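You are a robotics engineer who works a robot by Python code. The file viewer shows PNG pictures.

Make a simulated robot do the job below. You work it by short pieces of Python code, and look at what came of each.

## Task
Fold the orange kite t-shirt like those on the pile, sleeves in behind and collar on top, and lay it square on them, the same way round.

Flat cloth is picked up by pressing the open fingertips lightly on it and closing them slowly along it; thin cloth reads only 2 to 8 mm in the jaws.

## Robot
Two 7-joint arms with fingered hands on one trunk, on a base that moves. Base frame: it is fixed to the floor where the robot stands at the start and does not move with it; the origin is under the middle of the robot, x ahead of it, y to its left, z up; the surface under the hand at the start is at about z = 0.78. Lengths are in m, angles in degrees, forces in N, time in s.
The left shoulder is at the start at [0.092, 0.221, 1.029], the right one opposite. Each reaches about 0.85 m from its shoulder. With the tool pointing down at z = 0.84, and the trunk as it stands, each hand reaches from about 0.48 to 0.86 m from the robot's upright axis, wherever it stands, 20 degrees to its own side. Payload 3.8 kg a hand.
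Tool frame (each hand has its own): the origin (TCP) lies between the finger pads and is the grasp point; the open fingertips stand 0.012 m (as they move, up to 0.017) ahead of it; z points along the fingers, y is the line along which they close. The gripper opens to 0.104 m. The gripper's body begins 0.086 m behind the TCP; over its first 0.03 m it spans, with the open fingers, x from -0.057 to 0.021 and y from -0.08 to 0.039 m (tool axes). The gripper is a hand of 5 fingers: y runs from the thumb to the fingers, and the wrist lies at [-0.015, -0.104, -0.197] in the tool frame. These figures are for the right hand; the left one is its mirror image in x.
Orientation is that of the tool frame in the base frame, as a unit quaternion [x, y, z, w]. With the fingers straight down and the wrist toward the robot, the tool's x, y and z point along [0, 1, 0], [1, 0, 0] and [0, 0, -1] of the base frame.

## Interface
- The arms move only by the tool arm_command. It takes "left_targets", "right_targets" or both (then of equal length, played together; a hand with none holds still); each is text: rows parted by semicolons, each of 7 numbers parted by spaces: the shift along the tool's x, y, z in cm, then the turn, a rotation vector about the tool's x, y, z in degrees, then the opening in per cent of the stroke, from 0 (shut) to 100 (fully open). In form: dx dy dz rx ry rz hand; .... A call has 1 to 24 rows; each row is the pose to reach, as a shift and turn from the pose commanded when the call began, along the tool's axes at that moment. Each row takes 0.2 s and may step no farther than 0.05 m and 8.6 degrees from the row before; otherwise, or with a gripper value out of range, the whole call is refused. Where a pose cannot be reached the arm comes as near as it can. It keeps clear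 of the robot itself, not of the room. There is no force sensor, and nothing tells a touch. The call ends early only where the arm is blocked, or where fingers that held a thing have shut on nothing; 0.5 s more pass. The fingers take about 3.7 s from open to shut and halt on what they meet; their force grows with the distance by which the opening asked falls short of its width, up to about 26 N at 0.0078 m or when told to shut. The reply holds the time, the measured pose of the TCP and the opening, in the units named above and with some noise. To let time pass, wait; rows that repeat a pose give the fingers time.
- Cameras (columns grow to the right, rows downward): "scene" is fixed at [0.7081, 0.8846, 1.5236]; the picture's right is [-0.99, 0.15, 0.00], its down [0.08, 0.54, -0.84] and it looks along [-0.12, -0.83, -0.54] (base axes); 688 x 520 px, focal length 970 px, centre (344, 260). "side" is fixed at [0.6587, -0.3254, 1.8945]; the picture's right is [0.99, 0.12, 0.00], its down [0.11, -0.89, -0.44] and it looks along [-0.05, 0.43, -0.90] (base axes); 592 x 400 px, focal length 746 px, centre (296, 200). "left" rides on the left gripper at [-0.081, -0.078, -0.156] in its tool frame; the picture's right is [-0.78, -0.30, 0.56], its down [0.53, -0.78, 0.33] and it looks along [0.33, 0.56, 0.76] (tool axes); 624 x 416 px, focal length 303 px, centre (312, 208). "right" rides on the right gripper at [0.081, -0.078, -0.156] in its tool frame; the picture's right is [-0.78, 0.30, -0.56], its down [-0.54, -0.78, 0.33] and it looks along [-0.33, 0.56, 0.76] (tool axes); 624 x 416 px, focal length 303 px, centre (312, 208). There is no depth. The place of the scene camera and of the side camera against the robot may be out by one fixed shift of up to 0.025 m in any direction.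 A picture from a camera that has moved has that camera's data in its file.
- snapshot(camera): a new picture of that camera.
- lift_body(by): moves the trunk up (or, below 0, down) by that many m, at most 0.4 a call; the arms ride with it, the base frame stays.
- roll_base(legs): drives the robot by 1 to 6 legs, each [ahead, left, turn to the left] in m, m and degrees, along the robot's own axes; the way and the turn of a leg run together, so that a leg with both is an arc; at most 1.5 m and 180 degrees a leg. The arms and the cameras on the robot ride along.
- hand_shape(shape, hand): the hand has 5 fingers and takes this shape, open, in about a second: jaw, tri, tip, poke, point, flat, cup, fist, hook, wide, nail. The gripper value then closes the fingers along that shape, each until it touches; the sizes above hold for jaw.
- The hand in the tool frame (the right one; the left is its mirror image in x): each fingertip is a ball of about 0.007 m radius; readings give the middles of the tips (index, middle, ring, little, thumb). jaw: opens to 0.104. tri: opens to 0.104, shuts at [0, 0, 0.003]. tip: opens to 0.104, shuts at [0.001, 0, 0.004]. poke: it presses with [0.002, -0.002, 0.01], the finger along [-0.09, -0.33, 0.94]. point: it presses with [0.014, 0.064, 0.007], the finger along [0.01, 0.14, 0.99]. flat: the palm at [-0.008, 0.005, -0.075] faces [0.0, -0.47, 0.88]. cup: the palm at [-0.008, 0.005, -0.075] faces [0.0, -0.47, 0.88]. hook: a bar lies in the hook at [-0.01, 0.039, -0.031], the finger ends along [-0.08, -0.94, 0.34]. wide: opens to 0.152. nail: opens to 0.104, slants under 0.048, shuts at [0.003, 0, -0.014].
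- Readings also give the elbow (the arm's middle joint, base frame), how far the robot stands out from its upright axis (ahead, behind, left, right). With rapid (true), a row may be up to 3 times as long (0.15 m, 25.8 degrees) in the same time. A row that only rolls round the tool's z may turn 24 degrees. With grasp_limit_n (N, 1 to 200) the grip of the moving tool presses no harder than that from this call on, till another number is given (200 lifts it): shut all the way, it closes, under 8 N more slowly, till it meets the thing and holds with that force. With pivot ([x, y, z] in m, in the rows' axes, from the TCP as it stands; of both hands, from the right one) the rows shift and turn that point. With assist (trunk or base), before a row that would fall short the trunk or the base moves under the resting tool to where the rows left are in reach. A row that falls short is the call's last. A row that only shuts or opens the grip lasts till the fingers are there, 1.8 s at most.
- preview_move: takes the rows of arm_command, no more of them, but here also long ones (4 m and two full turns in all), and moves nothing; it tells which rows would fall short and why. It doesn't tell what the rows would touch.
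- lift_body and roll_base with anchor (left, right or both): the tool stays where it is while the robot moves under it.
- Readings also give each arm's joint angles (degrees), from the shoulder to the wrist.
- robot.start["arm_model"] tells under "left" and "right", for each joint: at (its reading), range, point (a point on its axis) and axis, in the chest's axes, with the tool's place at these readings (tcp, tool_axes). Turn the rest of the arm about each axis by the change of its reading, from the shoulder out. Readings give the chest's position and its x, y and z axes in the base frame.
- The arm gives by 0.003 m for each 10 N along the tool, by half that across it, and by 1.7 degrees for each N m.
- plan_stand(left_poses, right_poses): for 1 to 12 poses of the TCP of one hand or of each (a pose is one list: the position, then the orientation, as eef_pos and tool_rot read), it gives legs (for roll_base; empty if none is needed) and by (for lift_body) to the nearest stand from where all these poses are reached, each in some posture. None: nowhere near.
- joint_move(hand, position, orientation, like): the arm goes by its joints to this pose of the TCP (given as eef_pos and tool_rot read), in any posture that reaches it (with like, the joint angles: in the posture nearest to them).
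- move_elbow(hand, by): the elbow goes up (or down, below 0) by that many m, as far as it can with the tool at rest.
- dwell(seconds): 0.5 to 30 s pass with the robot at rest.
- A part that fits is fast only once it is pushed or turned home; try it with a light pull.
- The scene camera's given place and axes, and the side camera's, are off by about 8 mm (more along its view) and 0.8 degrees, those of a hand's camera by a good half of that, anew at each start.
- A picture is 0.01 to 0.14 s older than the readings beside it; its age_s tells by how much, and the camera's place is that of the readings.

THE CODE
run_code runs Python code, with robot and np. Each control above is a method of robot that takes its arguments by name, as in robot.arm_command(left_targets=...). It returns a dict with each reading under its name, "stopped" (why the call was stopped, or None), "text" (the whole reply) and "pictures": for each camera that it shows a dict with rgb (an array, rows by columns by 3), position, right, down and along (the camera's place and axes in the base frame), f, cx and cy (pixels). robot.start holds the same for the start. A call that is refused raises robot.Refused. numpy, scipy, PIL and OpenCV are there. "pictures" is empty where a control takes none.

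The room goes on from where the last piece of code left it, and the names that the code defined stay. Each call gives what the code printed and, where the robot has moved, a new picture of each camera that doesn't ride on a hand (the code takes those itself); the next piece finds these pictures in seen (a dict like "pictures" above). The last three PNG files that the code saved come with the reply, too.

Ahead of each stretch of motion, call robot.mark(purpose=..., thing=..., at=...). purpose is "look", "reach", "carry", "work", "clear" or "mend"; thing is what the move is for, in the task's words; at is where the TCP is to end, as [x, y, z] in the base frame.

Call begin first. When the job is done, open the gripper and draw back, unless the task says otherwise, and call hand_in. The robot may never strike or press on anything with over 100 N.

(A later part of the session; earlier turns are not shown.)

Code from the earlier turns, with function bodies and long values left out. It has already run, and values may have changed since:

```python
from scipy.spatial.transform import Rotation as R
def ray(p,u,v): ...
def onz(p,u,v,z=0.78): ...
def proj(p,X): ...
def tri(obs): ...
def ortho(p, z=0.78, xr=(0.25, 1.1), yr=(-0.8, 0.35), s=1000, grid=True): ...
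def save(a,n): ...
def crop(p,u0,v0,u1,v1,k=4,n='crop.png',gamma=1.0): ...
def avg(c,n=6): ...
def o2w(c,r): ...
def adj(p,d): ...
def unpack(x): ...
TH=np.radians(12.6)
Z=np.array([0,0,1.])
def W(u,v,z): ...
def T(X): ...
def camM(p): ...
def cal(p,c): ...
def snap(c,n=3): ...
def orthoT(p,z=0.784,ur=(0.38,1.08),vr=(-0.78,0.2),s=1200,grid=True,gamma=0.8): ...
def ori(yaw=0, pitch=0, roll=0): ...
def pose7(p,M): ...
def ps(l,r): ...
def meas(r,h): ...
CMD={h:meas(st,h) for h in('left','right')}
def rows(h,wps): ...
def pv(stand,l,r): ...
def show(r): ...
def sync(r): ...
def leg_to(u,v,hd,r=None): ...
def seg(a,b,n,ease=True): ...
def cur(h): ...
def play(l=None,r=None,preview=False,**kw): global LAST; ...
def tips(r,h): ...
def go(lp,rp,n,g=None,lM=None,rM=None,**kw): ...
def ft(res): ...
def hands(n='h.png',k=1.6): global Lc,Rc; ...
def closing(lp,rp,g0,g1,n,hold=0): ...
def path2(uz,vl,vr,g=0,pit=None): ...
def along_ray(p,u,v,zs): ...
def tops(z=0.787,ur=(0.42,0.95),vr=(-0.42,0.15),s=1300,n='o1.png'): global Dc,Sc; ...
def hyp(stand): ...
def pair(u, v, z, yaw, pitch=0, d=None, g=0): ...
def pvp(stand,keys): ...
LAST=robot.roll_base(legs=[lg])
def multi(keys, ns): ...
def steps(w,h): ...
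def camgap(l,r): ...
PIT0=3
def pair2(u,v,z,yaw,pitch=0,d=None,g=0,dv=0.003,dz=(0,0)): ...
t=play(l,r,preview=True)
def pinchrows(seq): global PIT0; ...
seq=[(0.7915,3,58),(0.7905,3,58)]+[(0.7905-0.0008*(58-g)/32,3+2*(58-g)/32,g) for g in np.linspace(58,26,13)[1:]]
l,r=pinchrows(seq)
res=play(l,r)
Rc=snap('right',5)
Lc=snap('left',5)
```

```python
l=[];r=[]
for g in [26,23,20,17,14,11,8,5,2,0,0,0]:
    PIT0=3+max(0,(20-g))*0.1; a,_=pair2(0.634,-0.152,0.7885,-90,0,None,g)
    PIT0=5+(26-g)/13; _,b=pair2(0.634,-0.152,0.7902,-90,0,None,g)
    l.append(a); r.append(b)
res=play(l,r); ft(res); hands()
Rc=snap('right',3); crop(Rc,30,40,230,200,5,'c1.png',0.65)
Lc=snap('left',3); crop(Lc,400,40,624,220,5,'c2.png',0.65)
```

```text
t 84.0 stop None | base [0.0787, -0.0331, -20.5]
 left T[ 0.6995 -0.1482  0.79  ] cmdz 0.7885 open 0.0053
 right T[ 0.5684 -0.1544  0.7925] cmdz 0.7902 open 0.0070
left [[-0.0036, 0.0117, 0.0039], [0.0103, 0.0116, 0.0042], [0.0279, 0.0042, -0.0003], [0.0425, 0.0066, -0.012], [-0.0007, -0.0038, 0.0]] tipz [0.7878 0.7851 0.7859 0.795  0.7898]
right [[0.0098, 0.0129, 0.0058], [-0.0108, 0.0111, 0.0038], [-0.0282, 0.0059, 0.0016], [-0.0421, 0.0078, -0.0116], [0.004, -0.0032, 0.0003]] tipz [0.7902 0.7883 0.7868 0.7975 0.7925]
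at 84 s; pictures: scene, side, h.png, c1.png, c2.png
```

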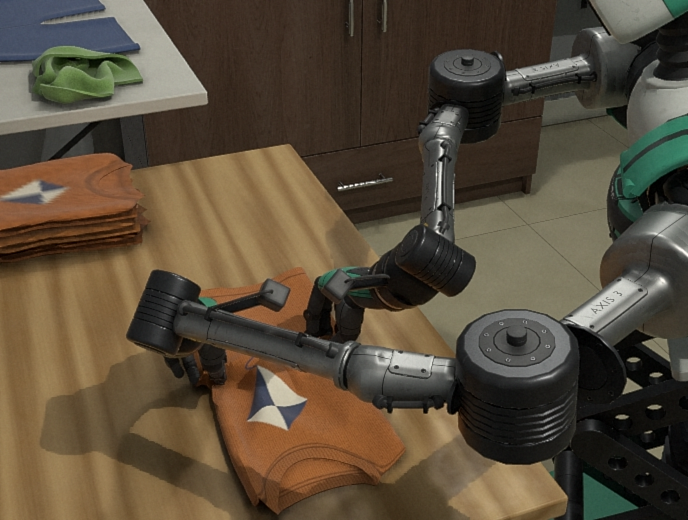

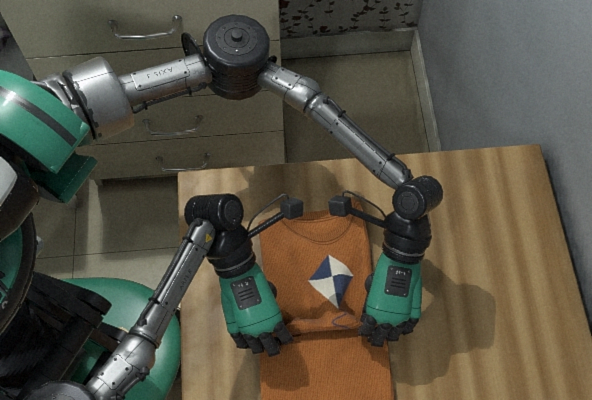

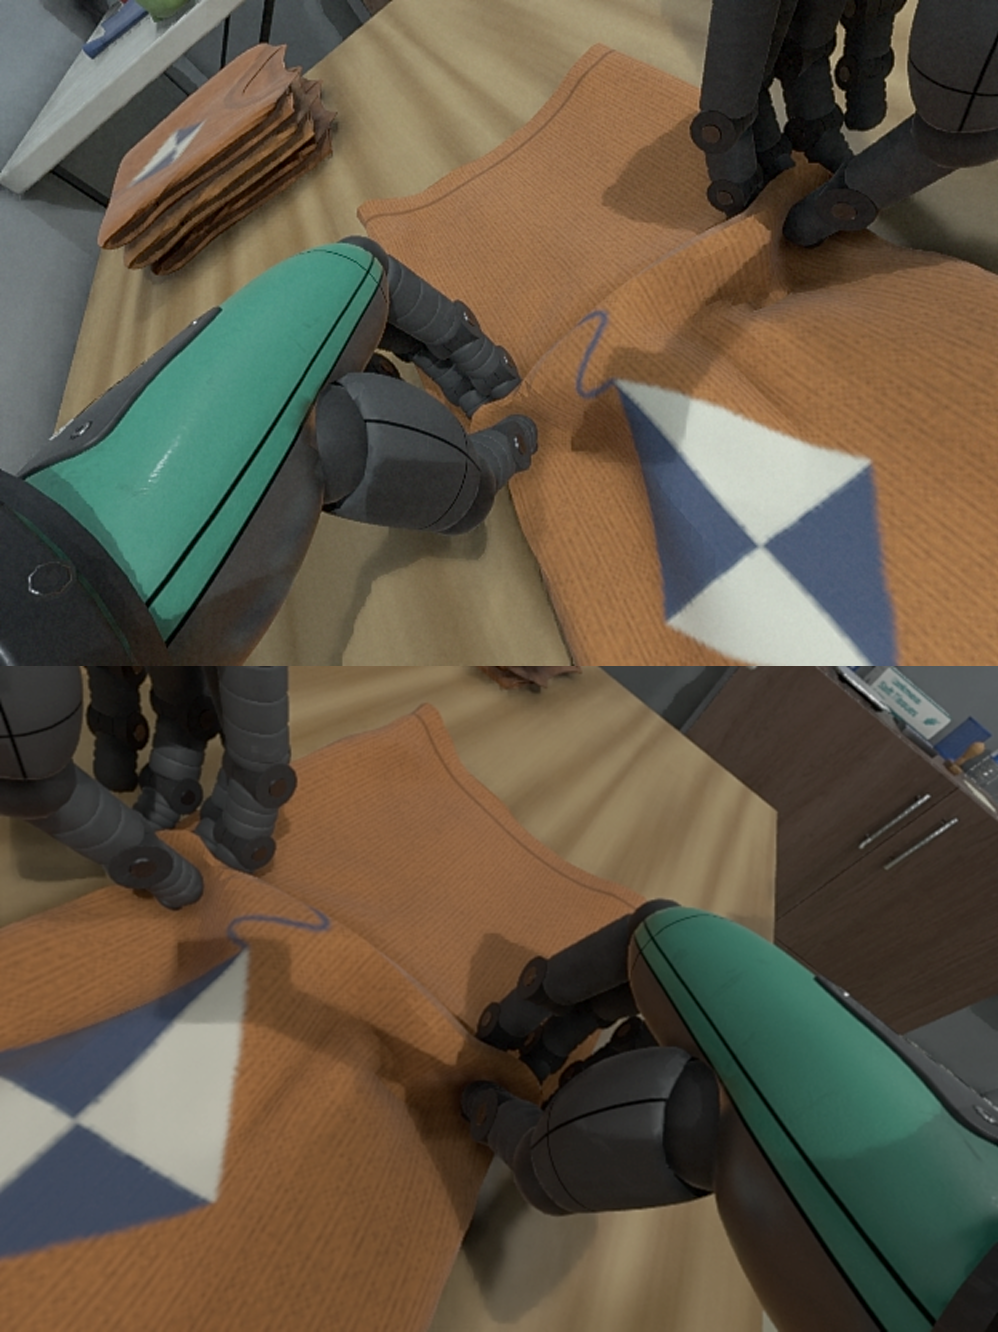

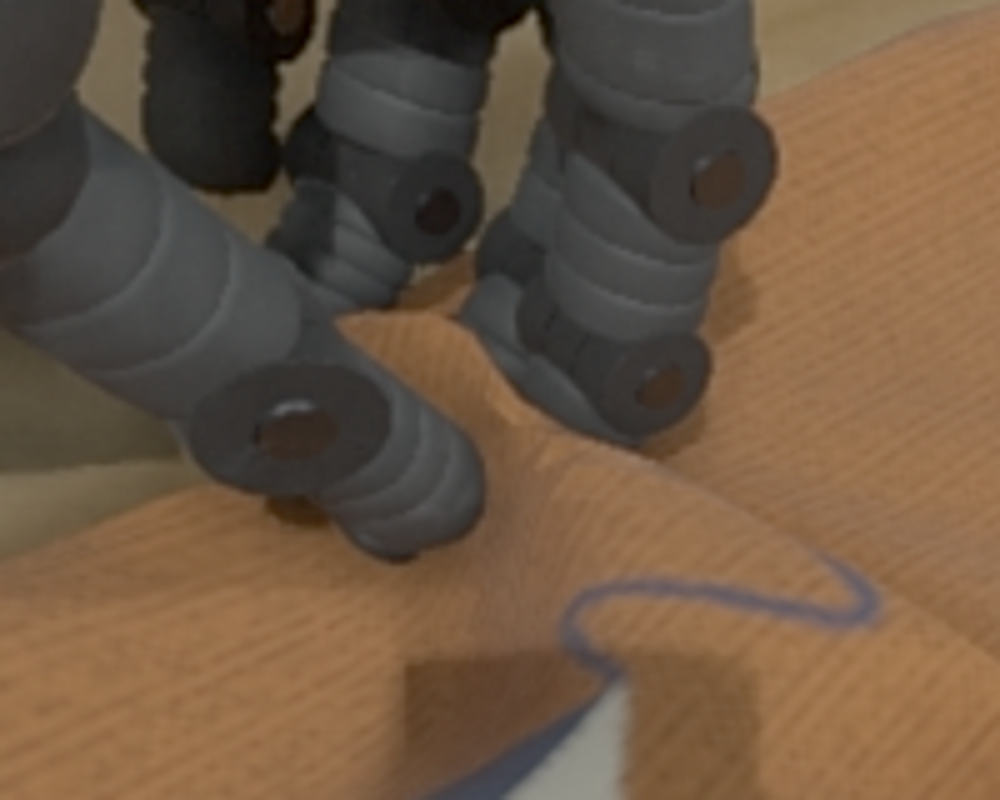

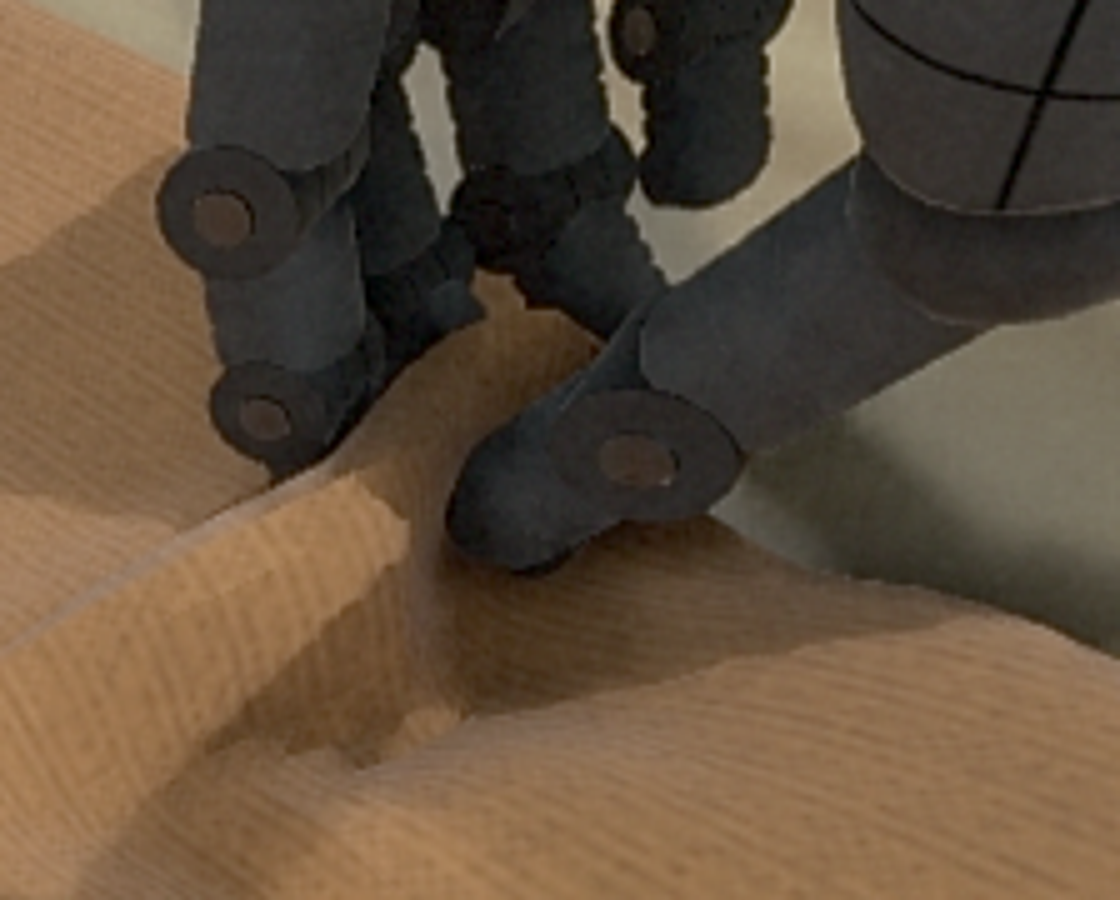

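```python
robot.mark(purpose='work',thing='orange kite t-shirt, fold in half',at=[float(a) for a in W(0.70,-0.149,1.02)])
C0=W(0.634,-0.152,0.7895); Y0=R.from_euler('z',TH-np.pi/2).as_matrix()
REL={h:(Y0.T@(CMD[h][0]-C0),Y0.T@CMD[h][1]) for h in CMD}
print({h:np.round(REL[h][0],4) for h in REL})
def held(u,v,z,yaw,pitch=0,g=0,roll=0,spread=0.0):
    Y=(R.from_euler('z',TH+np.radians(yaw))*R.from_euler('x',roll,degrees=True)*R.from_euler('y',-pitch,degrees=True)).as_matrix()
    return [(W(u,v,z)+Y@(REL[h][0]+np.array([0,s*spread/2,0])),Y@REL[h][1],g) for h,s in(('left',1),('right',-1))]
zs=[0.794,0.802,0.814,0.829,0.846,0.864,0.882,0.898,0.91]
ks=[held(0.634,-0.152,z,-90,0,spread=0.003) for z in zs]
l=[k[0] for k in ks]; r=[k[1] for k in ks]
t=play(l,r,preview=True)
if 'every row' in t:
    res=play(l,r); ft(res); hands()
```

```text
{'left': array([-0.003,  0.066, -0.001]), 'right': array([ 0.003 , -0.066 ,  0.0007])}
every row is in reach
t 86.8 stop None | base [0.0787, -0.033, -20.5]
 left T[ 0.7021 -0.1485  0.9095] cmdz 0.9090 open 0.0053
 right T[ 0.5676 -0.1536  0.9112] cmdz 0.9107 open 0.0032
left [[-0.0036, 0.0117, 0.0039], [0.0101, 0.0095, 0.0034], [0.0279, 0.0042, -0.0003], [0.0425, 0.0066, -0.012], [-0.0007, -0.0038, 0.0]] tipz [0.9073 0.9052 0.9054 0.9145 0.9093]
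right [[0.0111, 0.0125, 0.0047], [-0.0111, 0.01, 0.005], [-0.0286, 0.0031, 0.0], [-0.0429, 0.0047, -0.0122], [0.0048, -0.0043, 0.0008]] tipz [0.91   0.9056 0.9067 0.9163 0.9107]
at 87 s; pictures: scene, side, h.png
```

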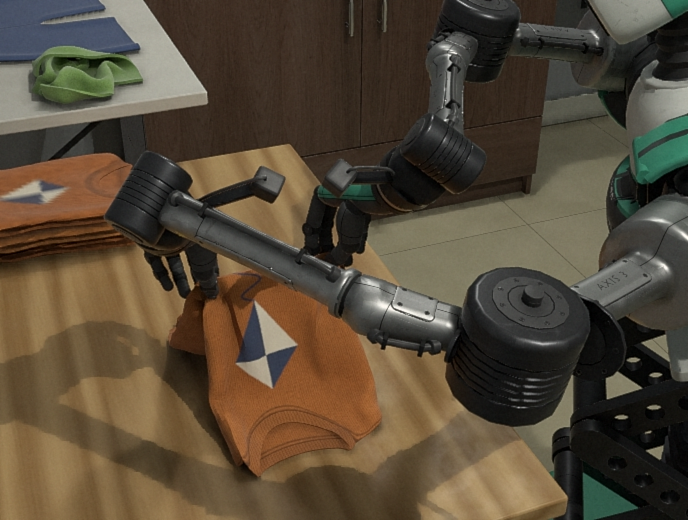

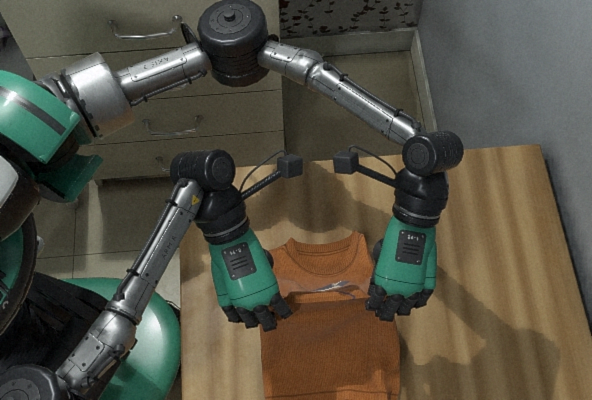

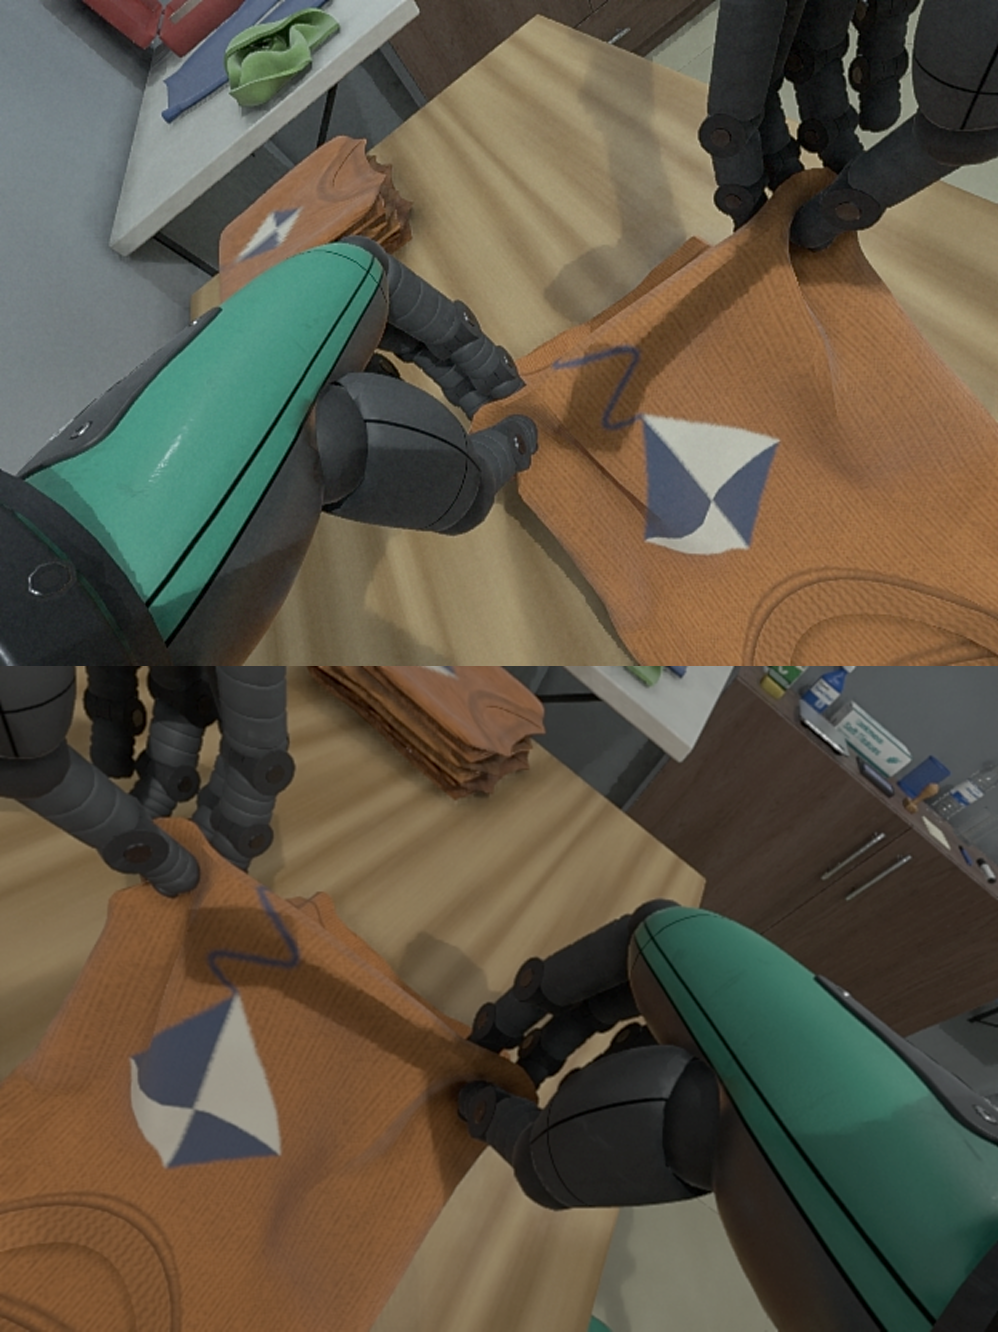

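```python
def pvh(stand,keys):
    f=hyp(stand); ps=[held(*k,spread=0.003) for k in keys]
    a=robot.preview_move(left_targets=rows('left',[f(*p[0][:2])+(0,) for p in ps]),right_targets=rows('right',[f(*p[1][:2])+(0,) for p in ps]))
    print(stand,'\n'.join(x[:230] for x in a['text'].split('\n') if 'fingertips' not in x))
here=(0.0696,-0.0496,-33.1); h=np.radians(-33.1)
for d in (0.47,0.5):
    cu,cv=here[0]+d*np.cos(h),here[1]+d*np.sin(h)
    pvh(here,[(0.634,-0.152,0.97,-90),(0.63,-0.157,1.02,-88),(0.58,-0.22,1.04,-62),(cu,cv,1.04,-33.1)])
for su in (0.16,0.185):
  for pit in (0,-15,-25):
    print(pit,end=' ')
    pvh((su,-0.583,0),[(su+0.48,-0.583,1.04,0),(0.74,-0.583,1.03,0),(0.82,-0.583,0.97,0,pit/2),(0.88,-0.583,0.9,0,pit),(0.905,-0.583,0.868,0,pit)])
```

```text
(0.0696, -0.0496, -33.1) every row is in reach
(0.0696, -0.0496, -33.1) every row is in reach
0 (0.16, -0.583, 0) every row is in reach
-15 (0.16, -0.583, 0) every row is in reach
-25 (0.16, -0.583, 0) left hand would fall short: row 5 (row 5: the arm is stretched; short by 0.02 m and 0.0 degrees; no clear posture reaches the last pose from here; it does with the base 0.1 m ahead and 0.0 to the left; it does with the tool turned
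right hand would fall short: row 5 (row 5: the arm is stretched; short by 0.016 m and 0.0 degrees; the last pose is in reach with the trunk moved by -0.05 m; with assist the robot looks for a place from which the rows are in reach
0 (0.185, -0.583, 0) every row is in reach
-15 (0.185, -0.583, 0) every row is in reach
-25 (0.185, -0.583, 0) every row is in reach
at 87 s; pictures: scene, side
```

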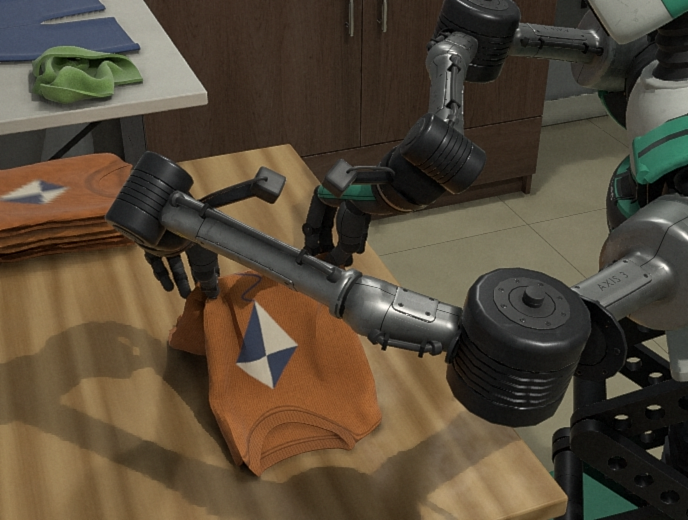

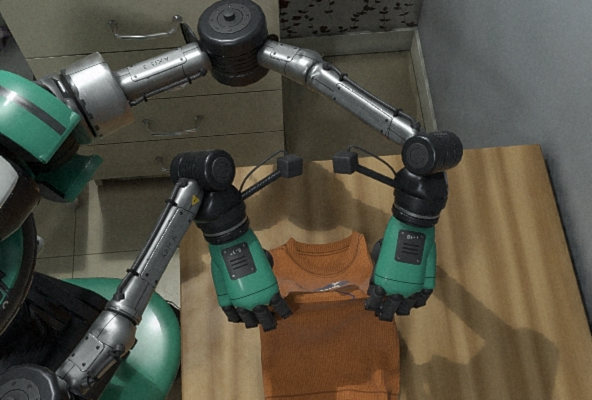

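```python
d=0.465; cu,cv=here[0]+d*np.cos(h),here[1]+d*np.sin(h)
robot.mark(purpose='carry',thing='folded orange kite t-shirt, to the pile',at=[float(a) for a in W(0.905,-0.517,0.868)])
from scipy.interpolate import PchipInterpolator as PI
def hpath(keys,ns,**kw):
    tt=np.r_[0,np.cumsum(ns)]; f=PI(tt,np.array(keys,float)); ks=[held(*f(t),**kw) for t in range(1,tt[-1]+1)]
    return [k[0] for k in ks],[k[1] for k in ks]
l,r=hpath([(0.634,-0.152,0.91,-90),(0.634,-0.152,0.985,-90),(0.63,-0.157,1.03,-88),(0.565,-0.225,1.045,-62),(cu+0.004,cv+0.003,1.045,-34.5),(cu,cv,1.045,-33.1)],[5,4,7,7,1],spread=0.003)
print(steps(l,'left'),steps(r,'right'),camgap(l,r)); t=play(l,r,preview=True)
if 'every row' in t:
    res=play(l,r); ft(res); hands()
    Sc=snap('scene',3); crop(Sc,200,30,480,330,4,'c1.png',0.6)
```

```text
(np.float64(0.0231272512171039), np.float64(4.653734160004928)) (np.float64(0.02210337887593811), np.float64(4.653734160004929)) 0.06788379750439416
every row is in reach
t 92.6 stop None | base [0.0787, -0.0331, -20.5]
 left T[ 0.4933 -0.2457  1.0449] cmdz 1.0440 open 0.0000
 right T[ 0.4251 -0.3605  1.0463] cmdz 1.0457 open 0.0024
left [[-0.0062, 0.0097, 0.0059], [0.0108, 0.0078, 0.0042], [0.0277, 0.001, 0.0005], [0.0433, 0.0025, -0.0119], [-0.0008, -0.0022, 0.0016]] tipz [1.041  1.0396 1.0396 1.0492 1.0433]
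right [[0.0111, 0.0125, 0.0047], [-0.0103, 0.0092, 0.0035], [-0.0286, 0.0031, 0.0], [-0.0429, 0.0047, -0.0122], [0.0059, -0.005, 0.0005]] tipz [1.0451 1.0422 1.0418 1.0514 1.0462]
at 93 s; pictures: scene, side, h.png, c1.png
```

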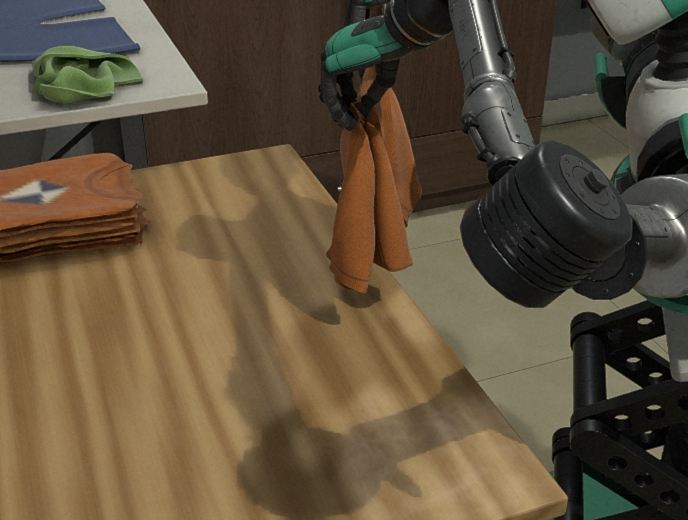

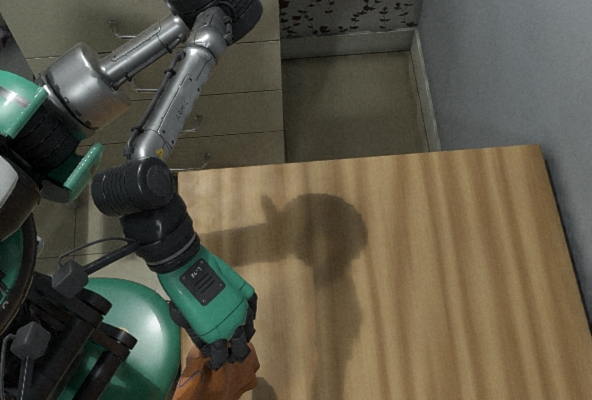

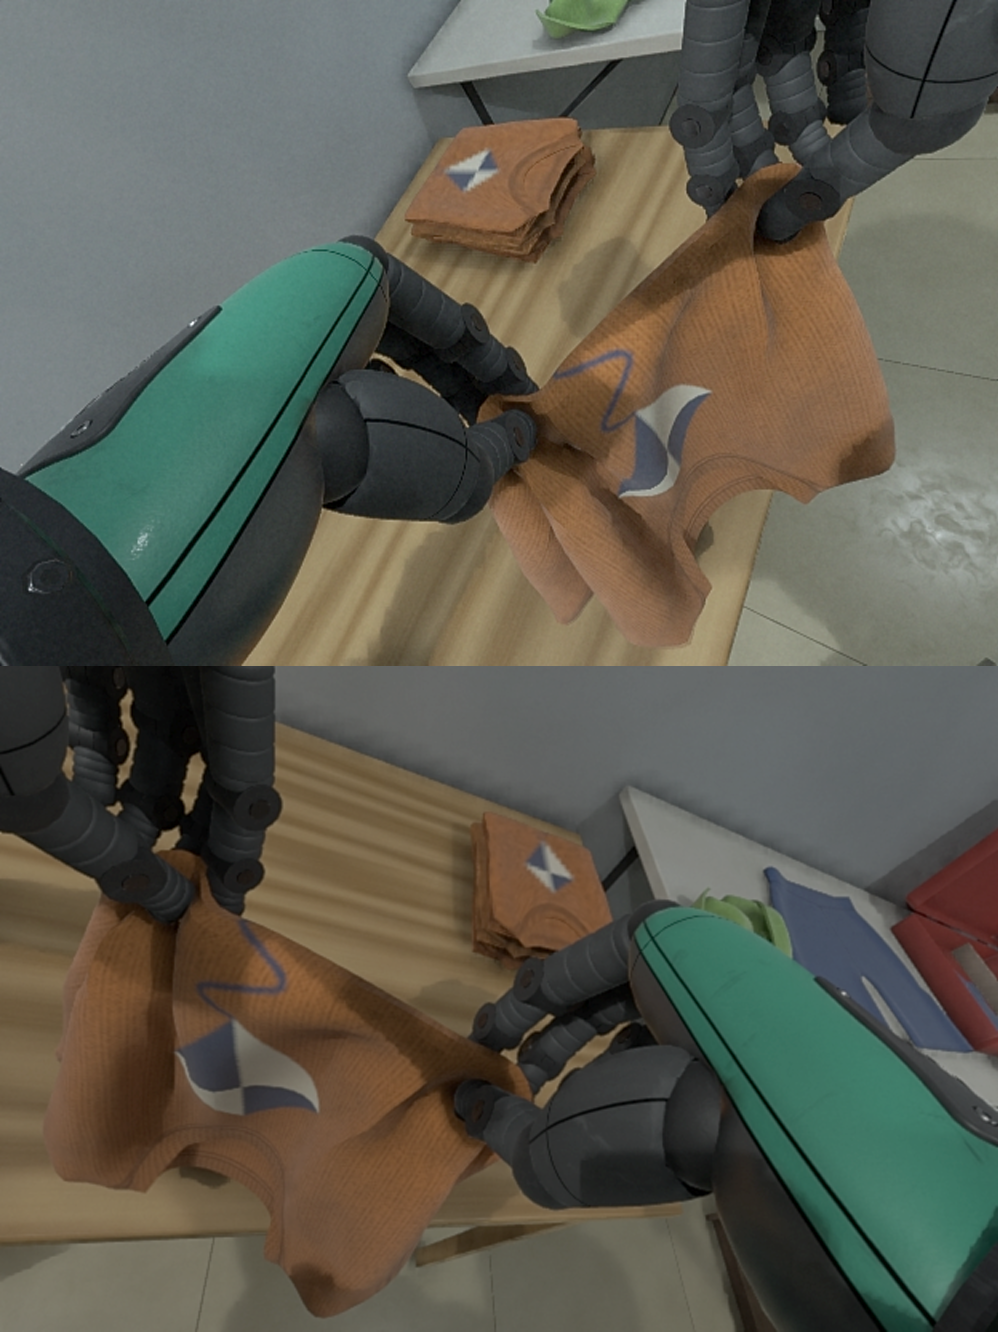

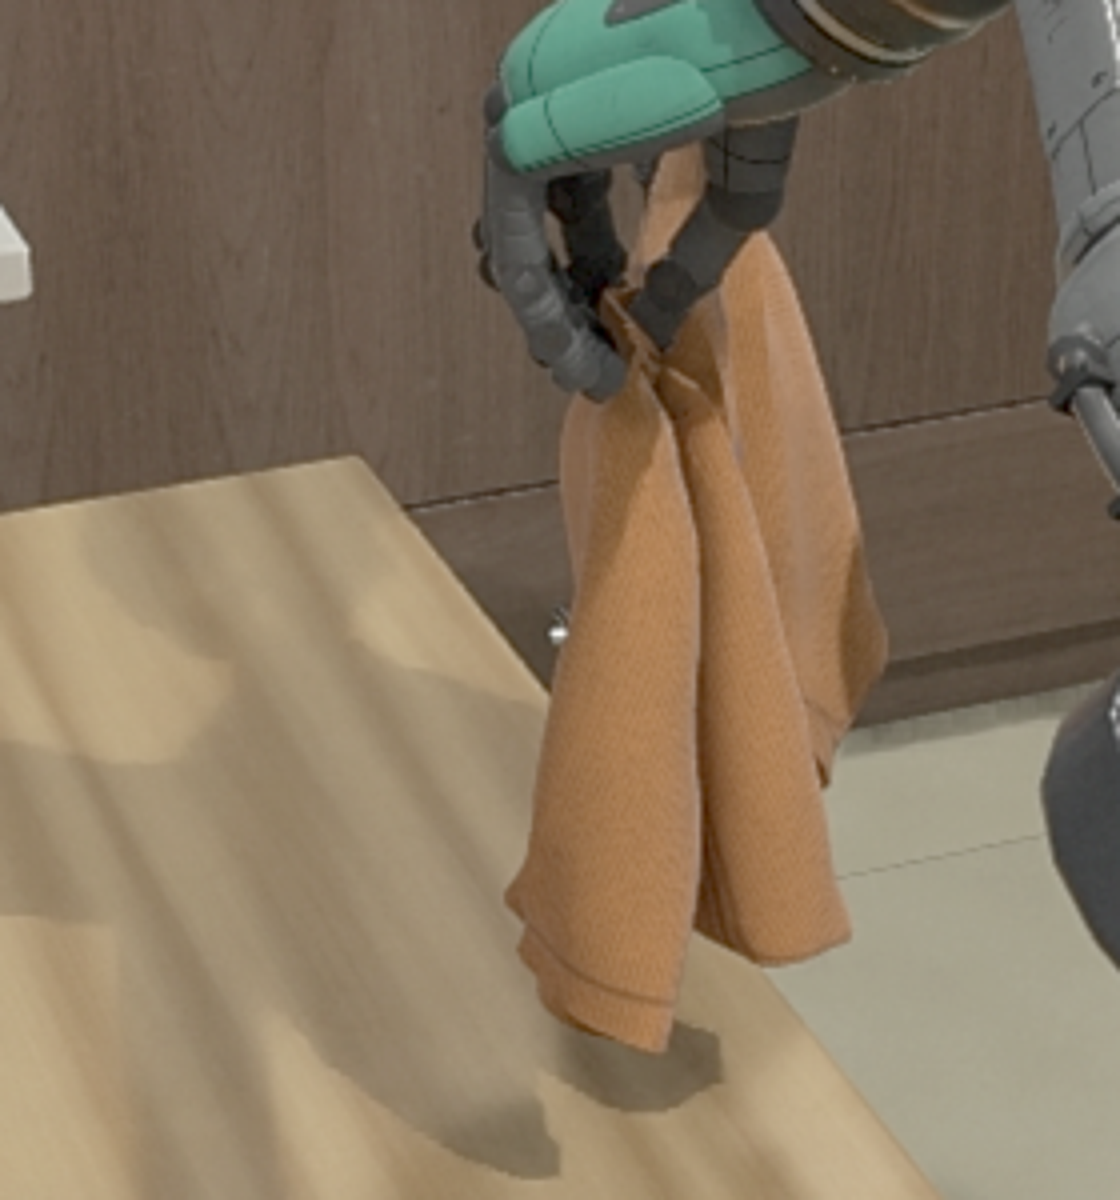

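```python
lg=leg_to(0.172,-0.583,0); print(lg)
b0=LAST['robot x, y, heading']; C_before={h_:CMD[h_] for h_ in CMD}
LAST=robot.roll_base(legs=[lg]); 
b1=LAST['robot x, y, heading']; Q=R.from_euler('z',b1[2]-b0[2],degrees=True).as_matrix()
for h_ in CMD:
    p,M=C_before[h_]; CMD[h_]=(np.r_[b1[:2],0]+Q@(p-np.r_[b0[:2],0]),Q@M)
show(LAST); print(T(np.r_[b1[:2],0]),b1[2]-12.6,[np.round(T(CMD[h_][0]),4) for h_ in CMD]); ft(LAST); hands()
Sc=snap('scene',3); crop(Sc,60,0,340,280,4,'c1.png',0.6)
```

```text
[0.2536625441807433, -0.4890246269764028, 33.1]
t 101.2 stop stopped in leg 1: the robot was blocked (the scanner: something stands in the base's way); the commanded pose is now the measured one | base [0.273, -0.5241, 10.8]
 left T[ 0.6175 -0.5215  1.0445] cmdz 1.0440 open 0.0000
 right T[ 0.619  -0.6554  1.0456] cmdz 1.0457 open 0.0028
[ 0.1520964  -0.57103108  0.        ] -1.799999999999999 [array([ 0.6161, -0.5182,  1.044 ]), array([ 0.6178, -0.6533,  1.0457])]
left [[-0.0041, 0.01, 0.0061], [0.0122, 0.0079, 0.0052], [0.0277, 0.001, 0.0005], [0.0438, 0.0017, -0.0119], [-0.0001, -0.0021, 0.0007]] tipz [1.0401 1.038  1.0393 1.0487 1.0436]
right [[0.0038, 0.0138, 0.0052], [-0.0114, 0.0072, 0.0036], [-0.0286, 0.0031, 0.0], [-0.0429, 0.0047, -0.0122], [0.0042, -0.0034, 0.0004]] tipz [1.0428 1.041  1.0411 1.0507 1.0455]
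at 101 s; pictures: scene, side, h.png, c1.png
```

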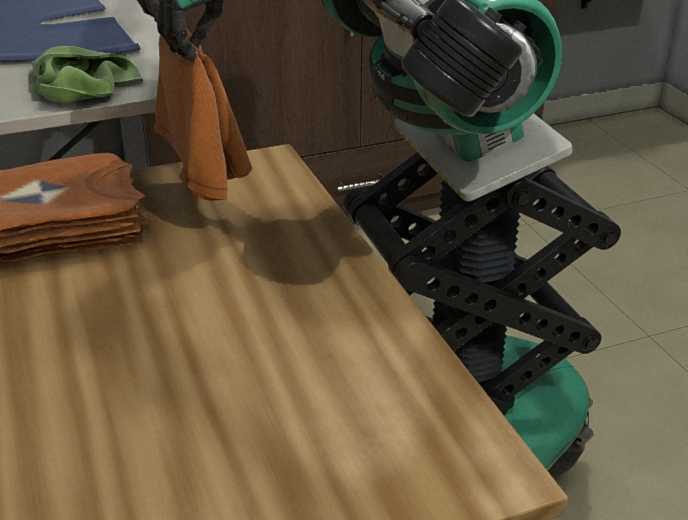

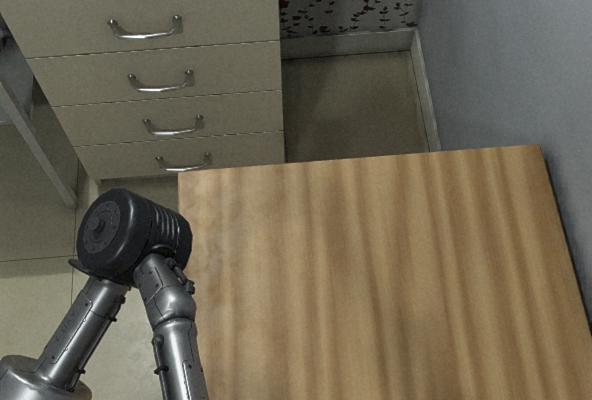

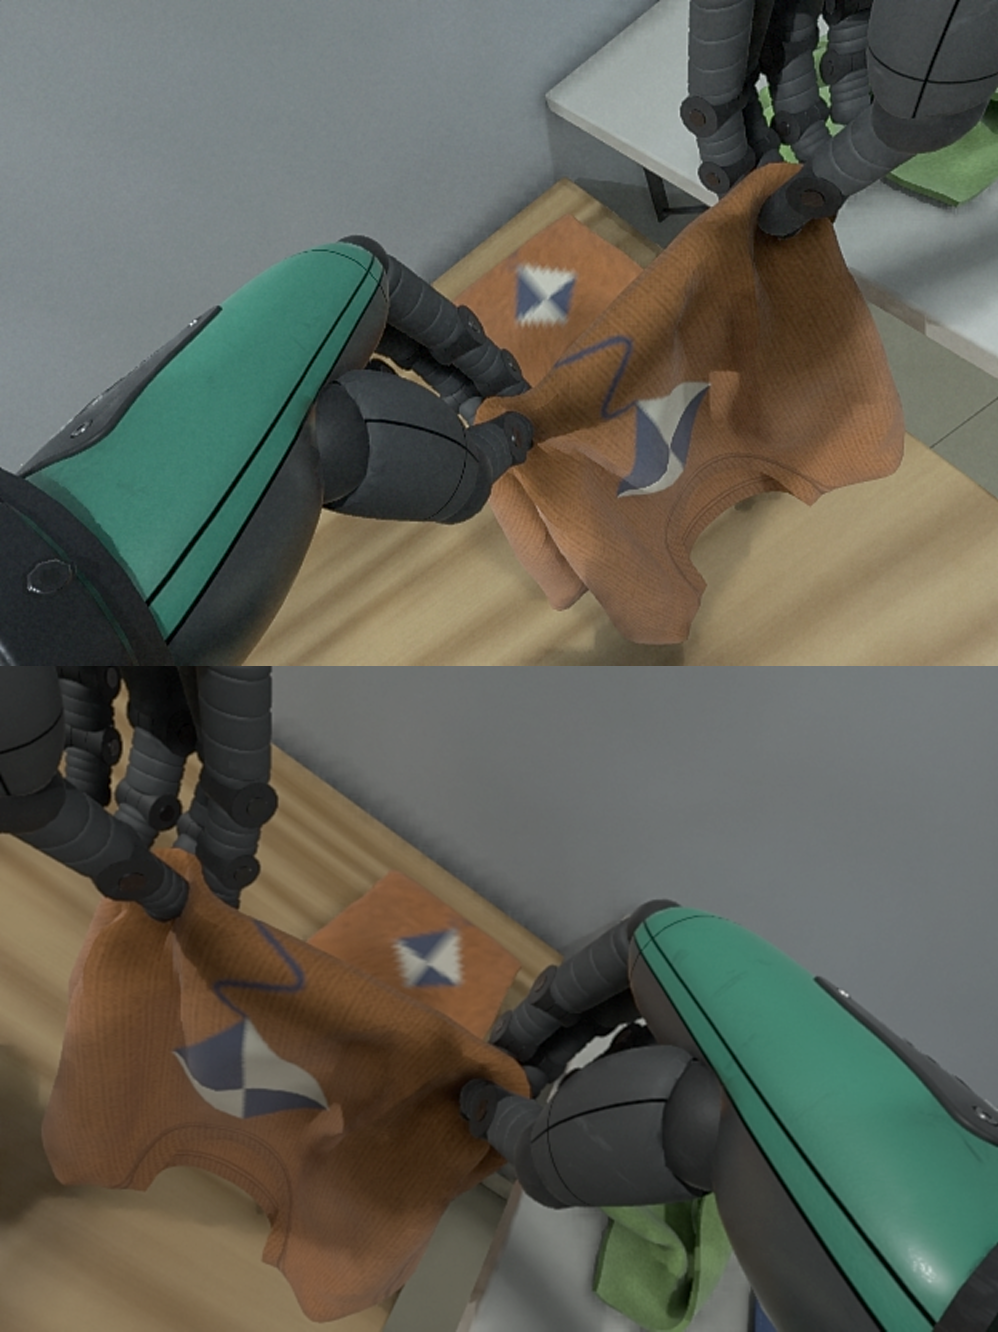

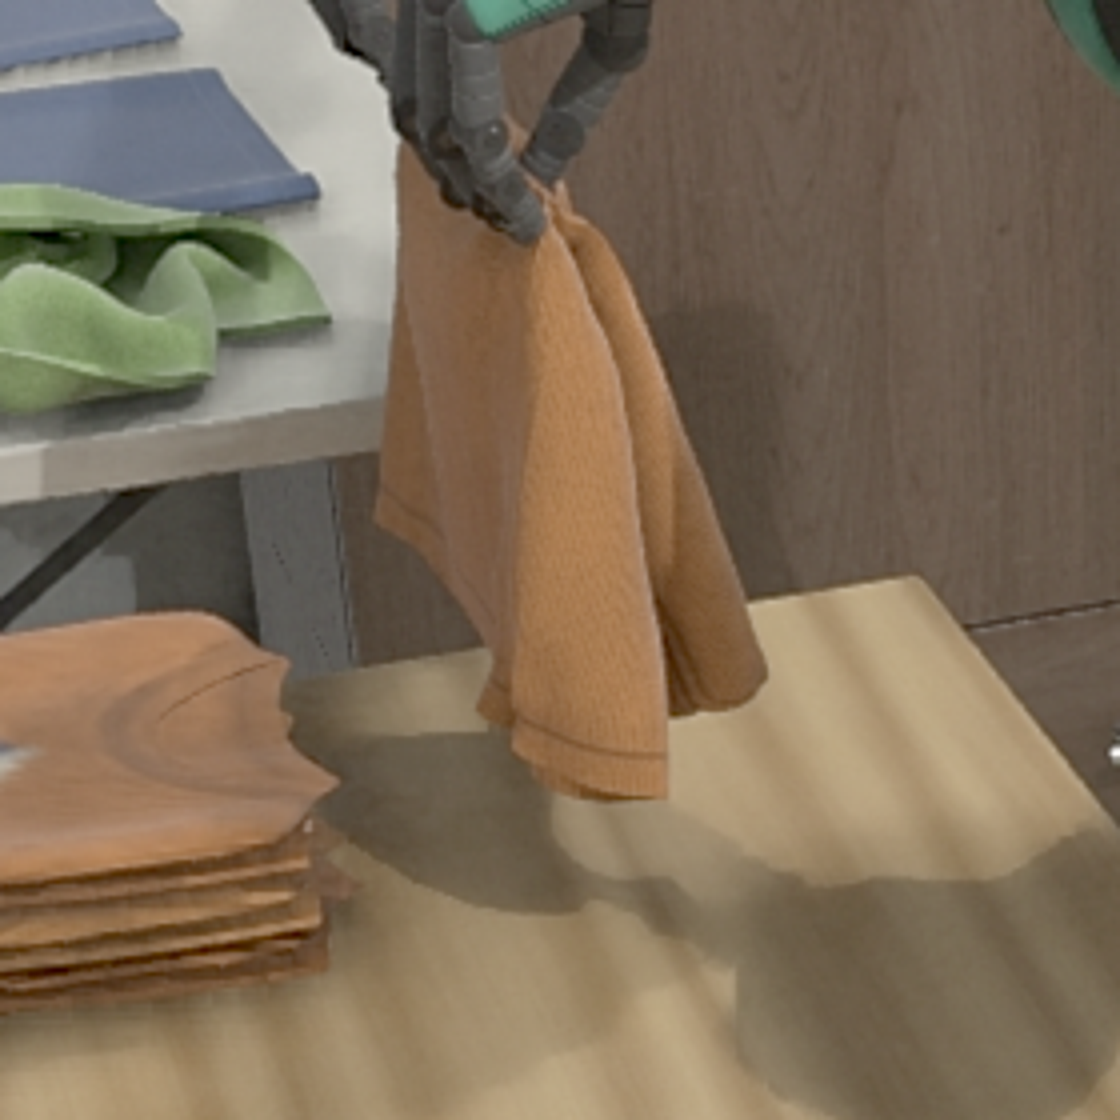

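```python
sync(LAST)
k=1.6
for n,o in [('pile kite',[(Lc,545/k,297/k),(Rc,430/k,292/k)]),('pile kite+scene',[(Lc,545/k,297/k),(Rc,430/k,292/k),(Sc,41,192)]),('pile far right',[(Lc,570/k,214/k),(Rc,518/k,302/k)]),
  ('shoulder L',[(Lc,660/k,643/k),(Rc,60/k,516/k)]),('collar tip L',[(Lc,706/k,585/k),(Rc,147/k,524/k)]),('collar tip R',[(Lc,812/k,505/k),(Rc,265/k,596/k)]),('shoulder R',[(Lc,898/k,472/k),(Rc,320/k,656/k)]),
  ('hem L',[(Lc,562/k,610/k),(Sc,60+665/4,797/4)]),('kite tail tip',[(Lc,636/k,402/k),(Rc,245/k,352/k)]),('squiggle end',[(Lc,556/k,366/k),(Rc,257/k,257/k)])]:
    X,e=tri(o); print(n,np.round(T(X),3),e)
save(np.hstack([orthoT(Lc,0.838,(0.68,0.97),(-0.72,-0.44),2200),orthoT(Rc,0.838,(0.68,0.97),(-0.72,-0.44),2200)]),'o2.png')
for uv in [(60+378/4,525/4),(60+480/4,712/4),(60+515/4,748/4)]:
    print([np.round(T(onz(Sc,*uv,z)),3) for z in (0.82,0.83,0.84,0.85)])
```

```text
pile kite [ 0.846 -0.584  0.827] [array([-1. , -1.6]), array([-1.3,  1.4])]
pile kite+scene [ 0.837 -0.584  0.837] [array([-0.5, -1.9]), array([-1.9,  1.2]), array([-0.4, -0.1])]
pile far right [ 0.923 -0.668  0.819] [array([-0., -0.]), array([ 0., -0.])]
shoulder L [ 0.551 -0.481  0.767] [array([2.4, 2.8]), array([ 2.7, -3.3])]
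collar tip L [ 0.563 -0.536  0.808] [array([-0.7, -0.9]), array([-0.8,  0.9])]
collar tip R [ 0.562 -0.624  0.82 ] [array([-0.6, -0.6]), array([-0.5,  0.7])]
shoulder R [ 0.548 -0.671  0.838] [array([-1.5, -1.3]), array([-1. ,  1.7])]
hem L [ 0.598 -0.45   0.847] [array([-1. , -3.8]), array([2.7, 0.2])]
kite tail tip [ 0.596 -0.565  1.028] [array([0.4, 0.5]), array([ 0.5, -0.6])]
squiggle end [ 0.619 -0.55   1.049] [array([0.4, 0.4]), array([ 0.4, -0.5])]
[array([ 0.638, -0.763,  0.82 ]), array([ 0.641, -0.741,  0.83 ]), array([ 0.645, -0.72 ,  0.84 ]), array([ 0.648, -0.698,  0.85 ])]
[array([ 0.637, -0.588,  0.82 ]), array([ 0.64 , -0.569,  0.83 ]), array([ 0.644, -0.55 ,  0.84 ]), array([ 0.647, -0.531,  0.85 ])]
[array([ 0.631, -0.555,  0.82 ]), array([ 0.635, -0.537,  0.83 ]), array([ 0.639, -0.518,  0.84 ]), array([ 0.642, -0.5  ,  0.85 ])]
at 101 s; pictures: o2.png
```

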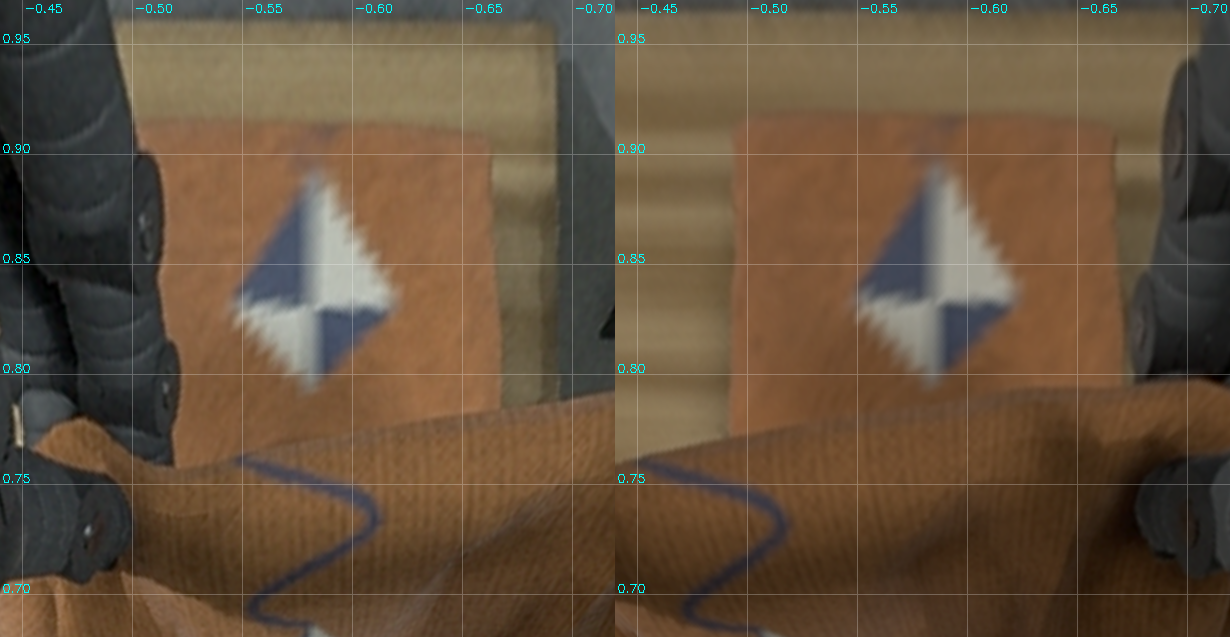

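```python
Lc,Rc=snap('left',4),snap('right',4); Sc=snap('scene',5)
crop(Rc,0,100,360,416,3,'c1.png',0.5); crop(Lc,280,80,600,416,3,'c2.png',0.6); crop(Sc,130,20,280,220,6,'c3.png',0.6)
print(LAST['time'])
```

```text
101.2
at 101 s; pictures: c1.png, c2.png, c3.png
```

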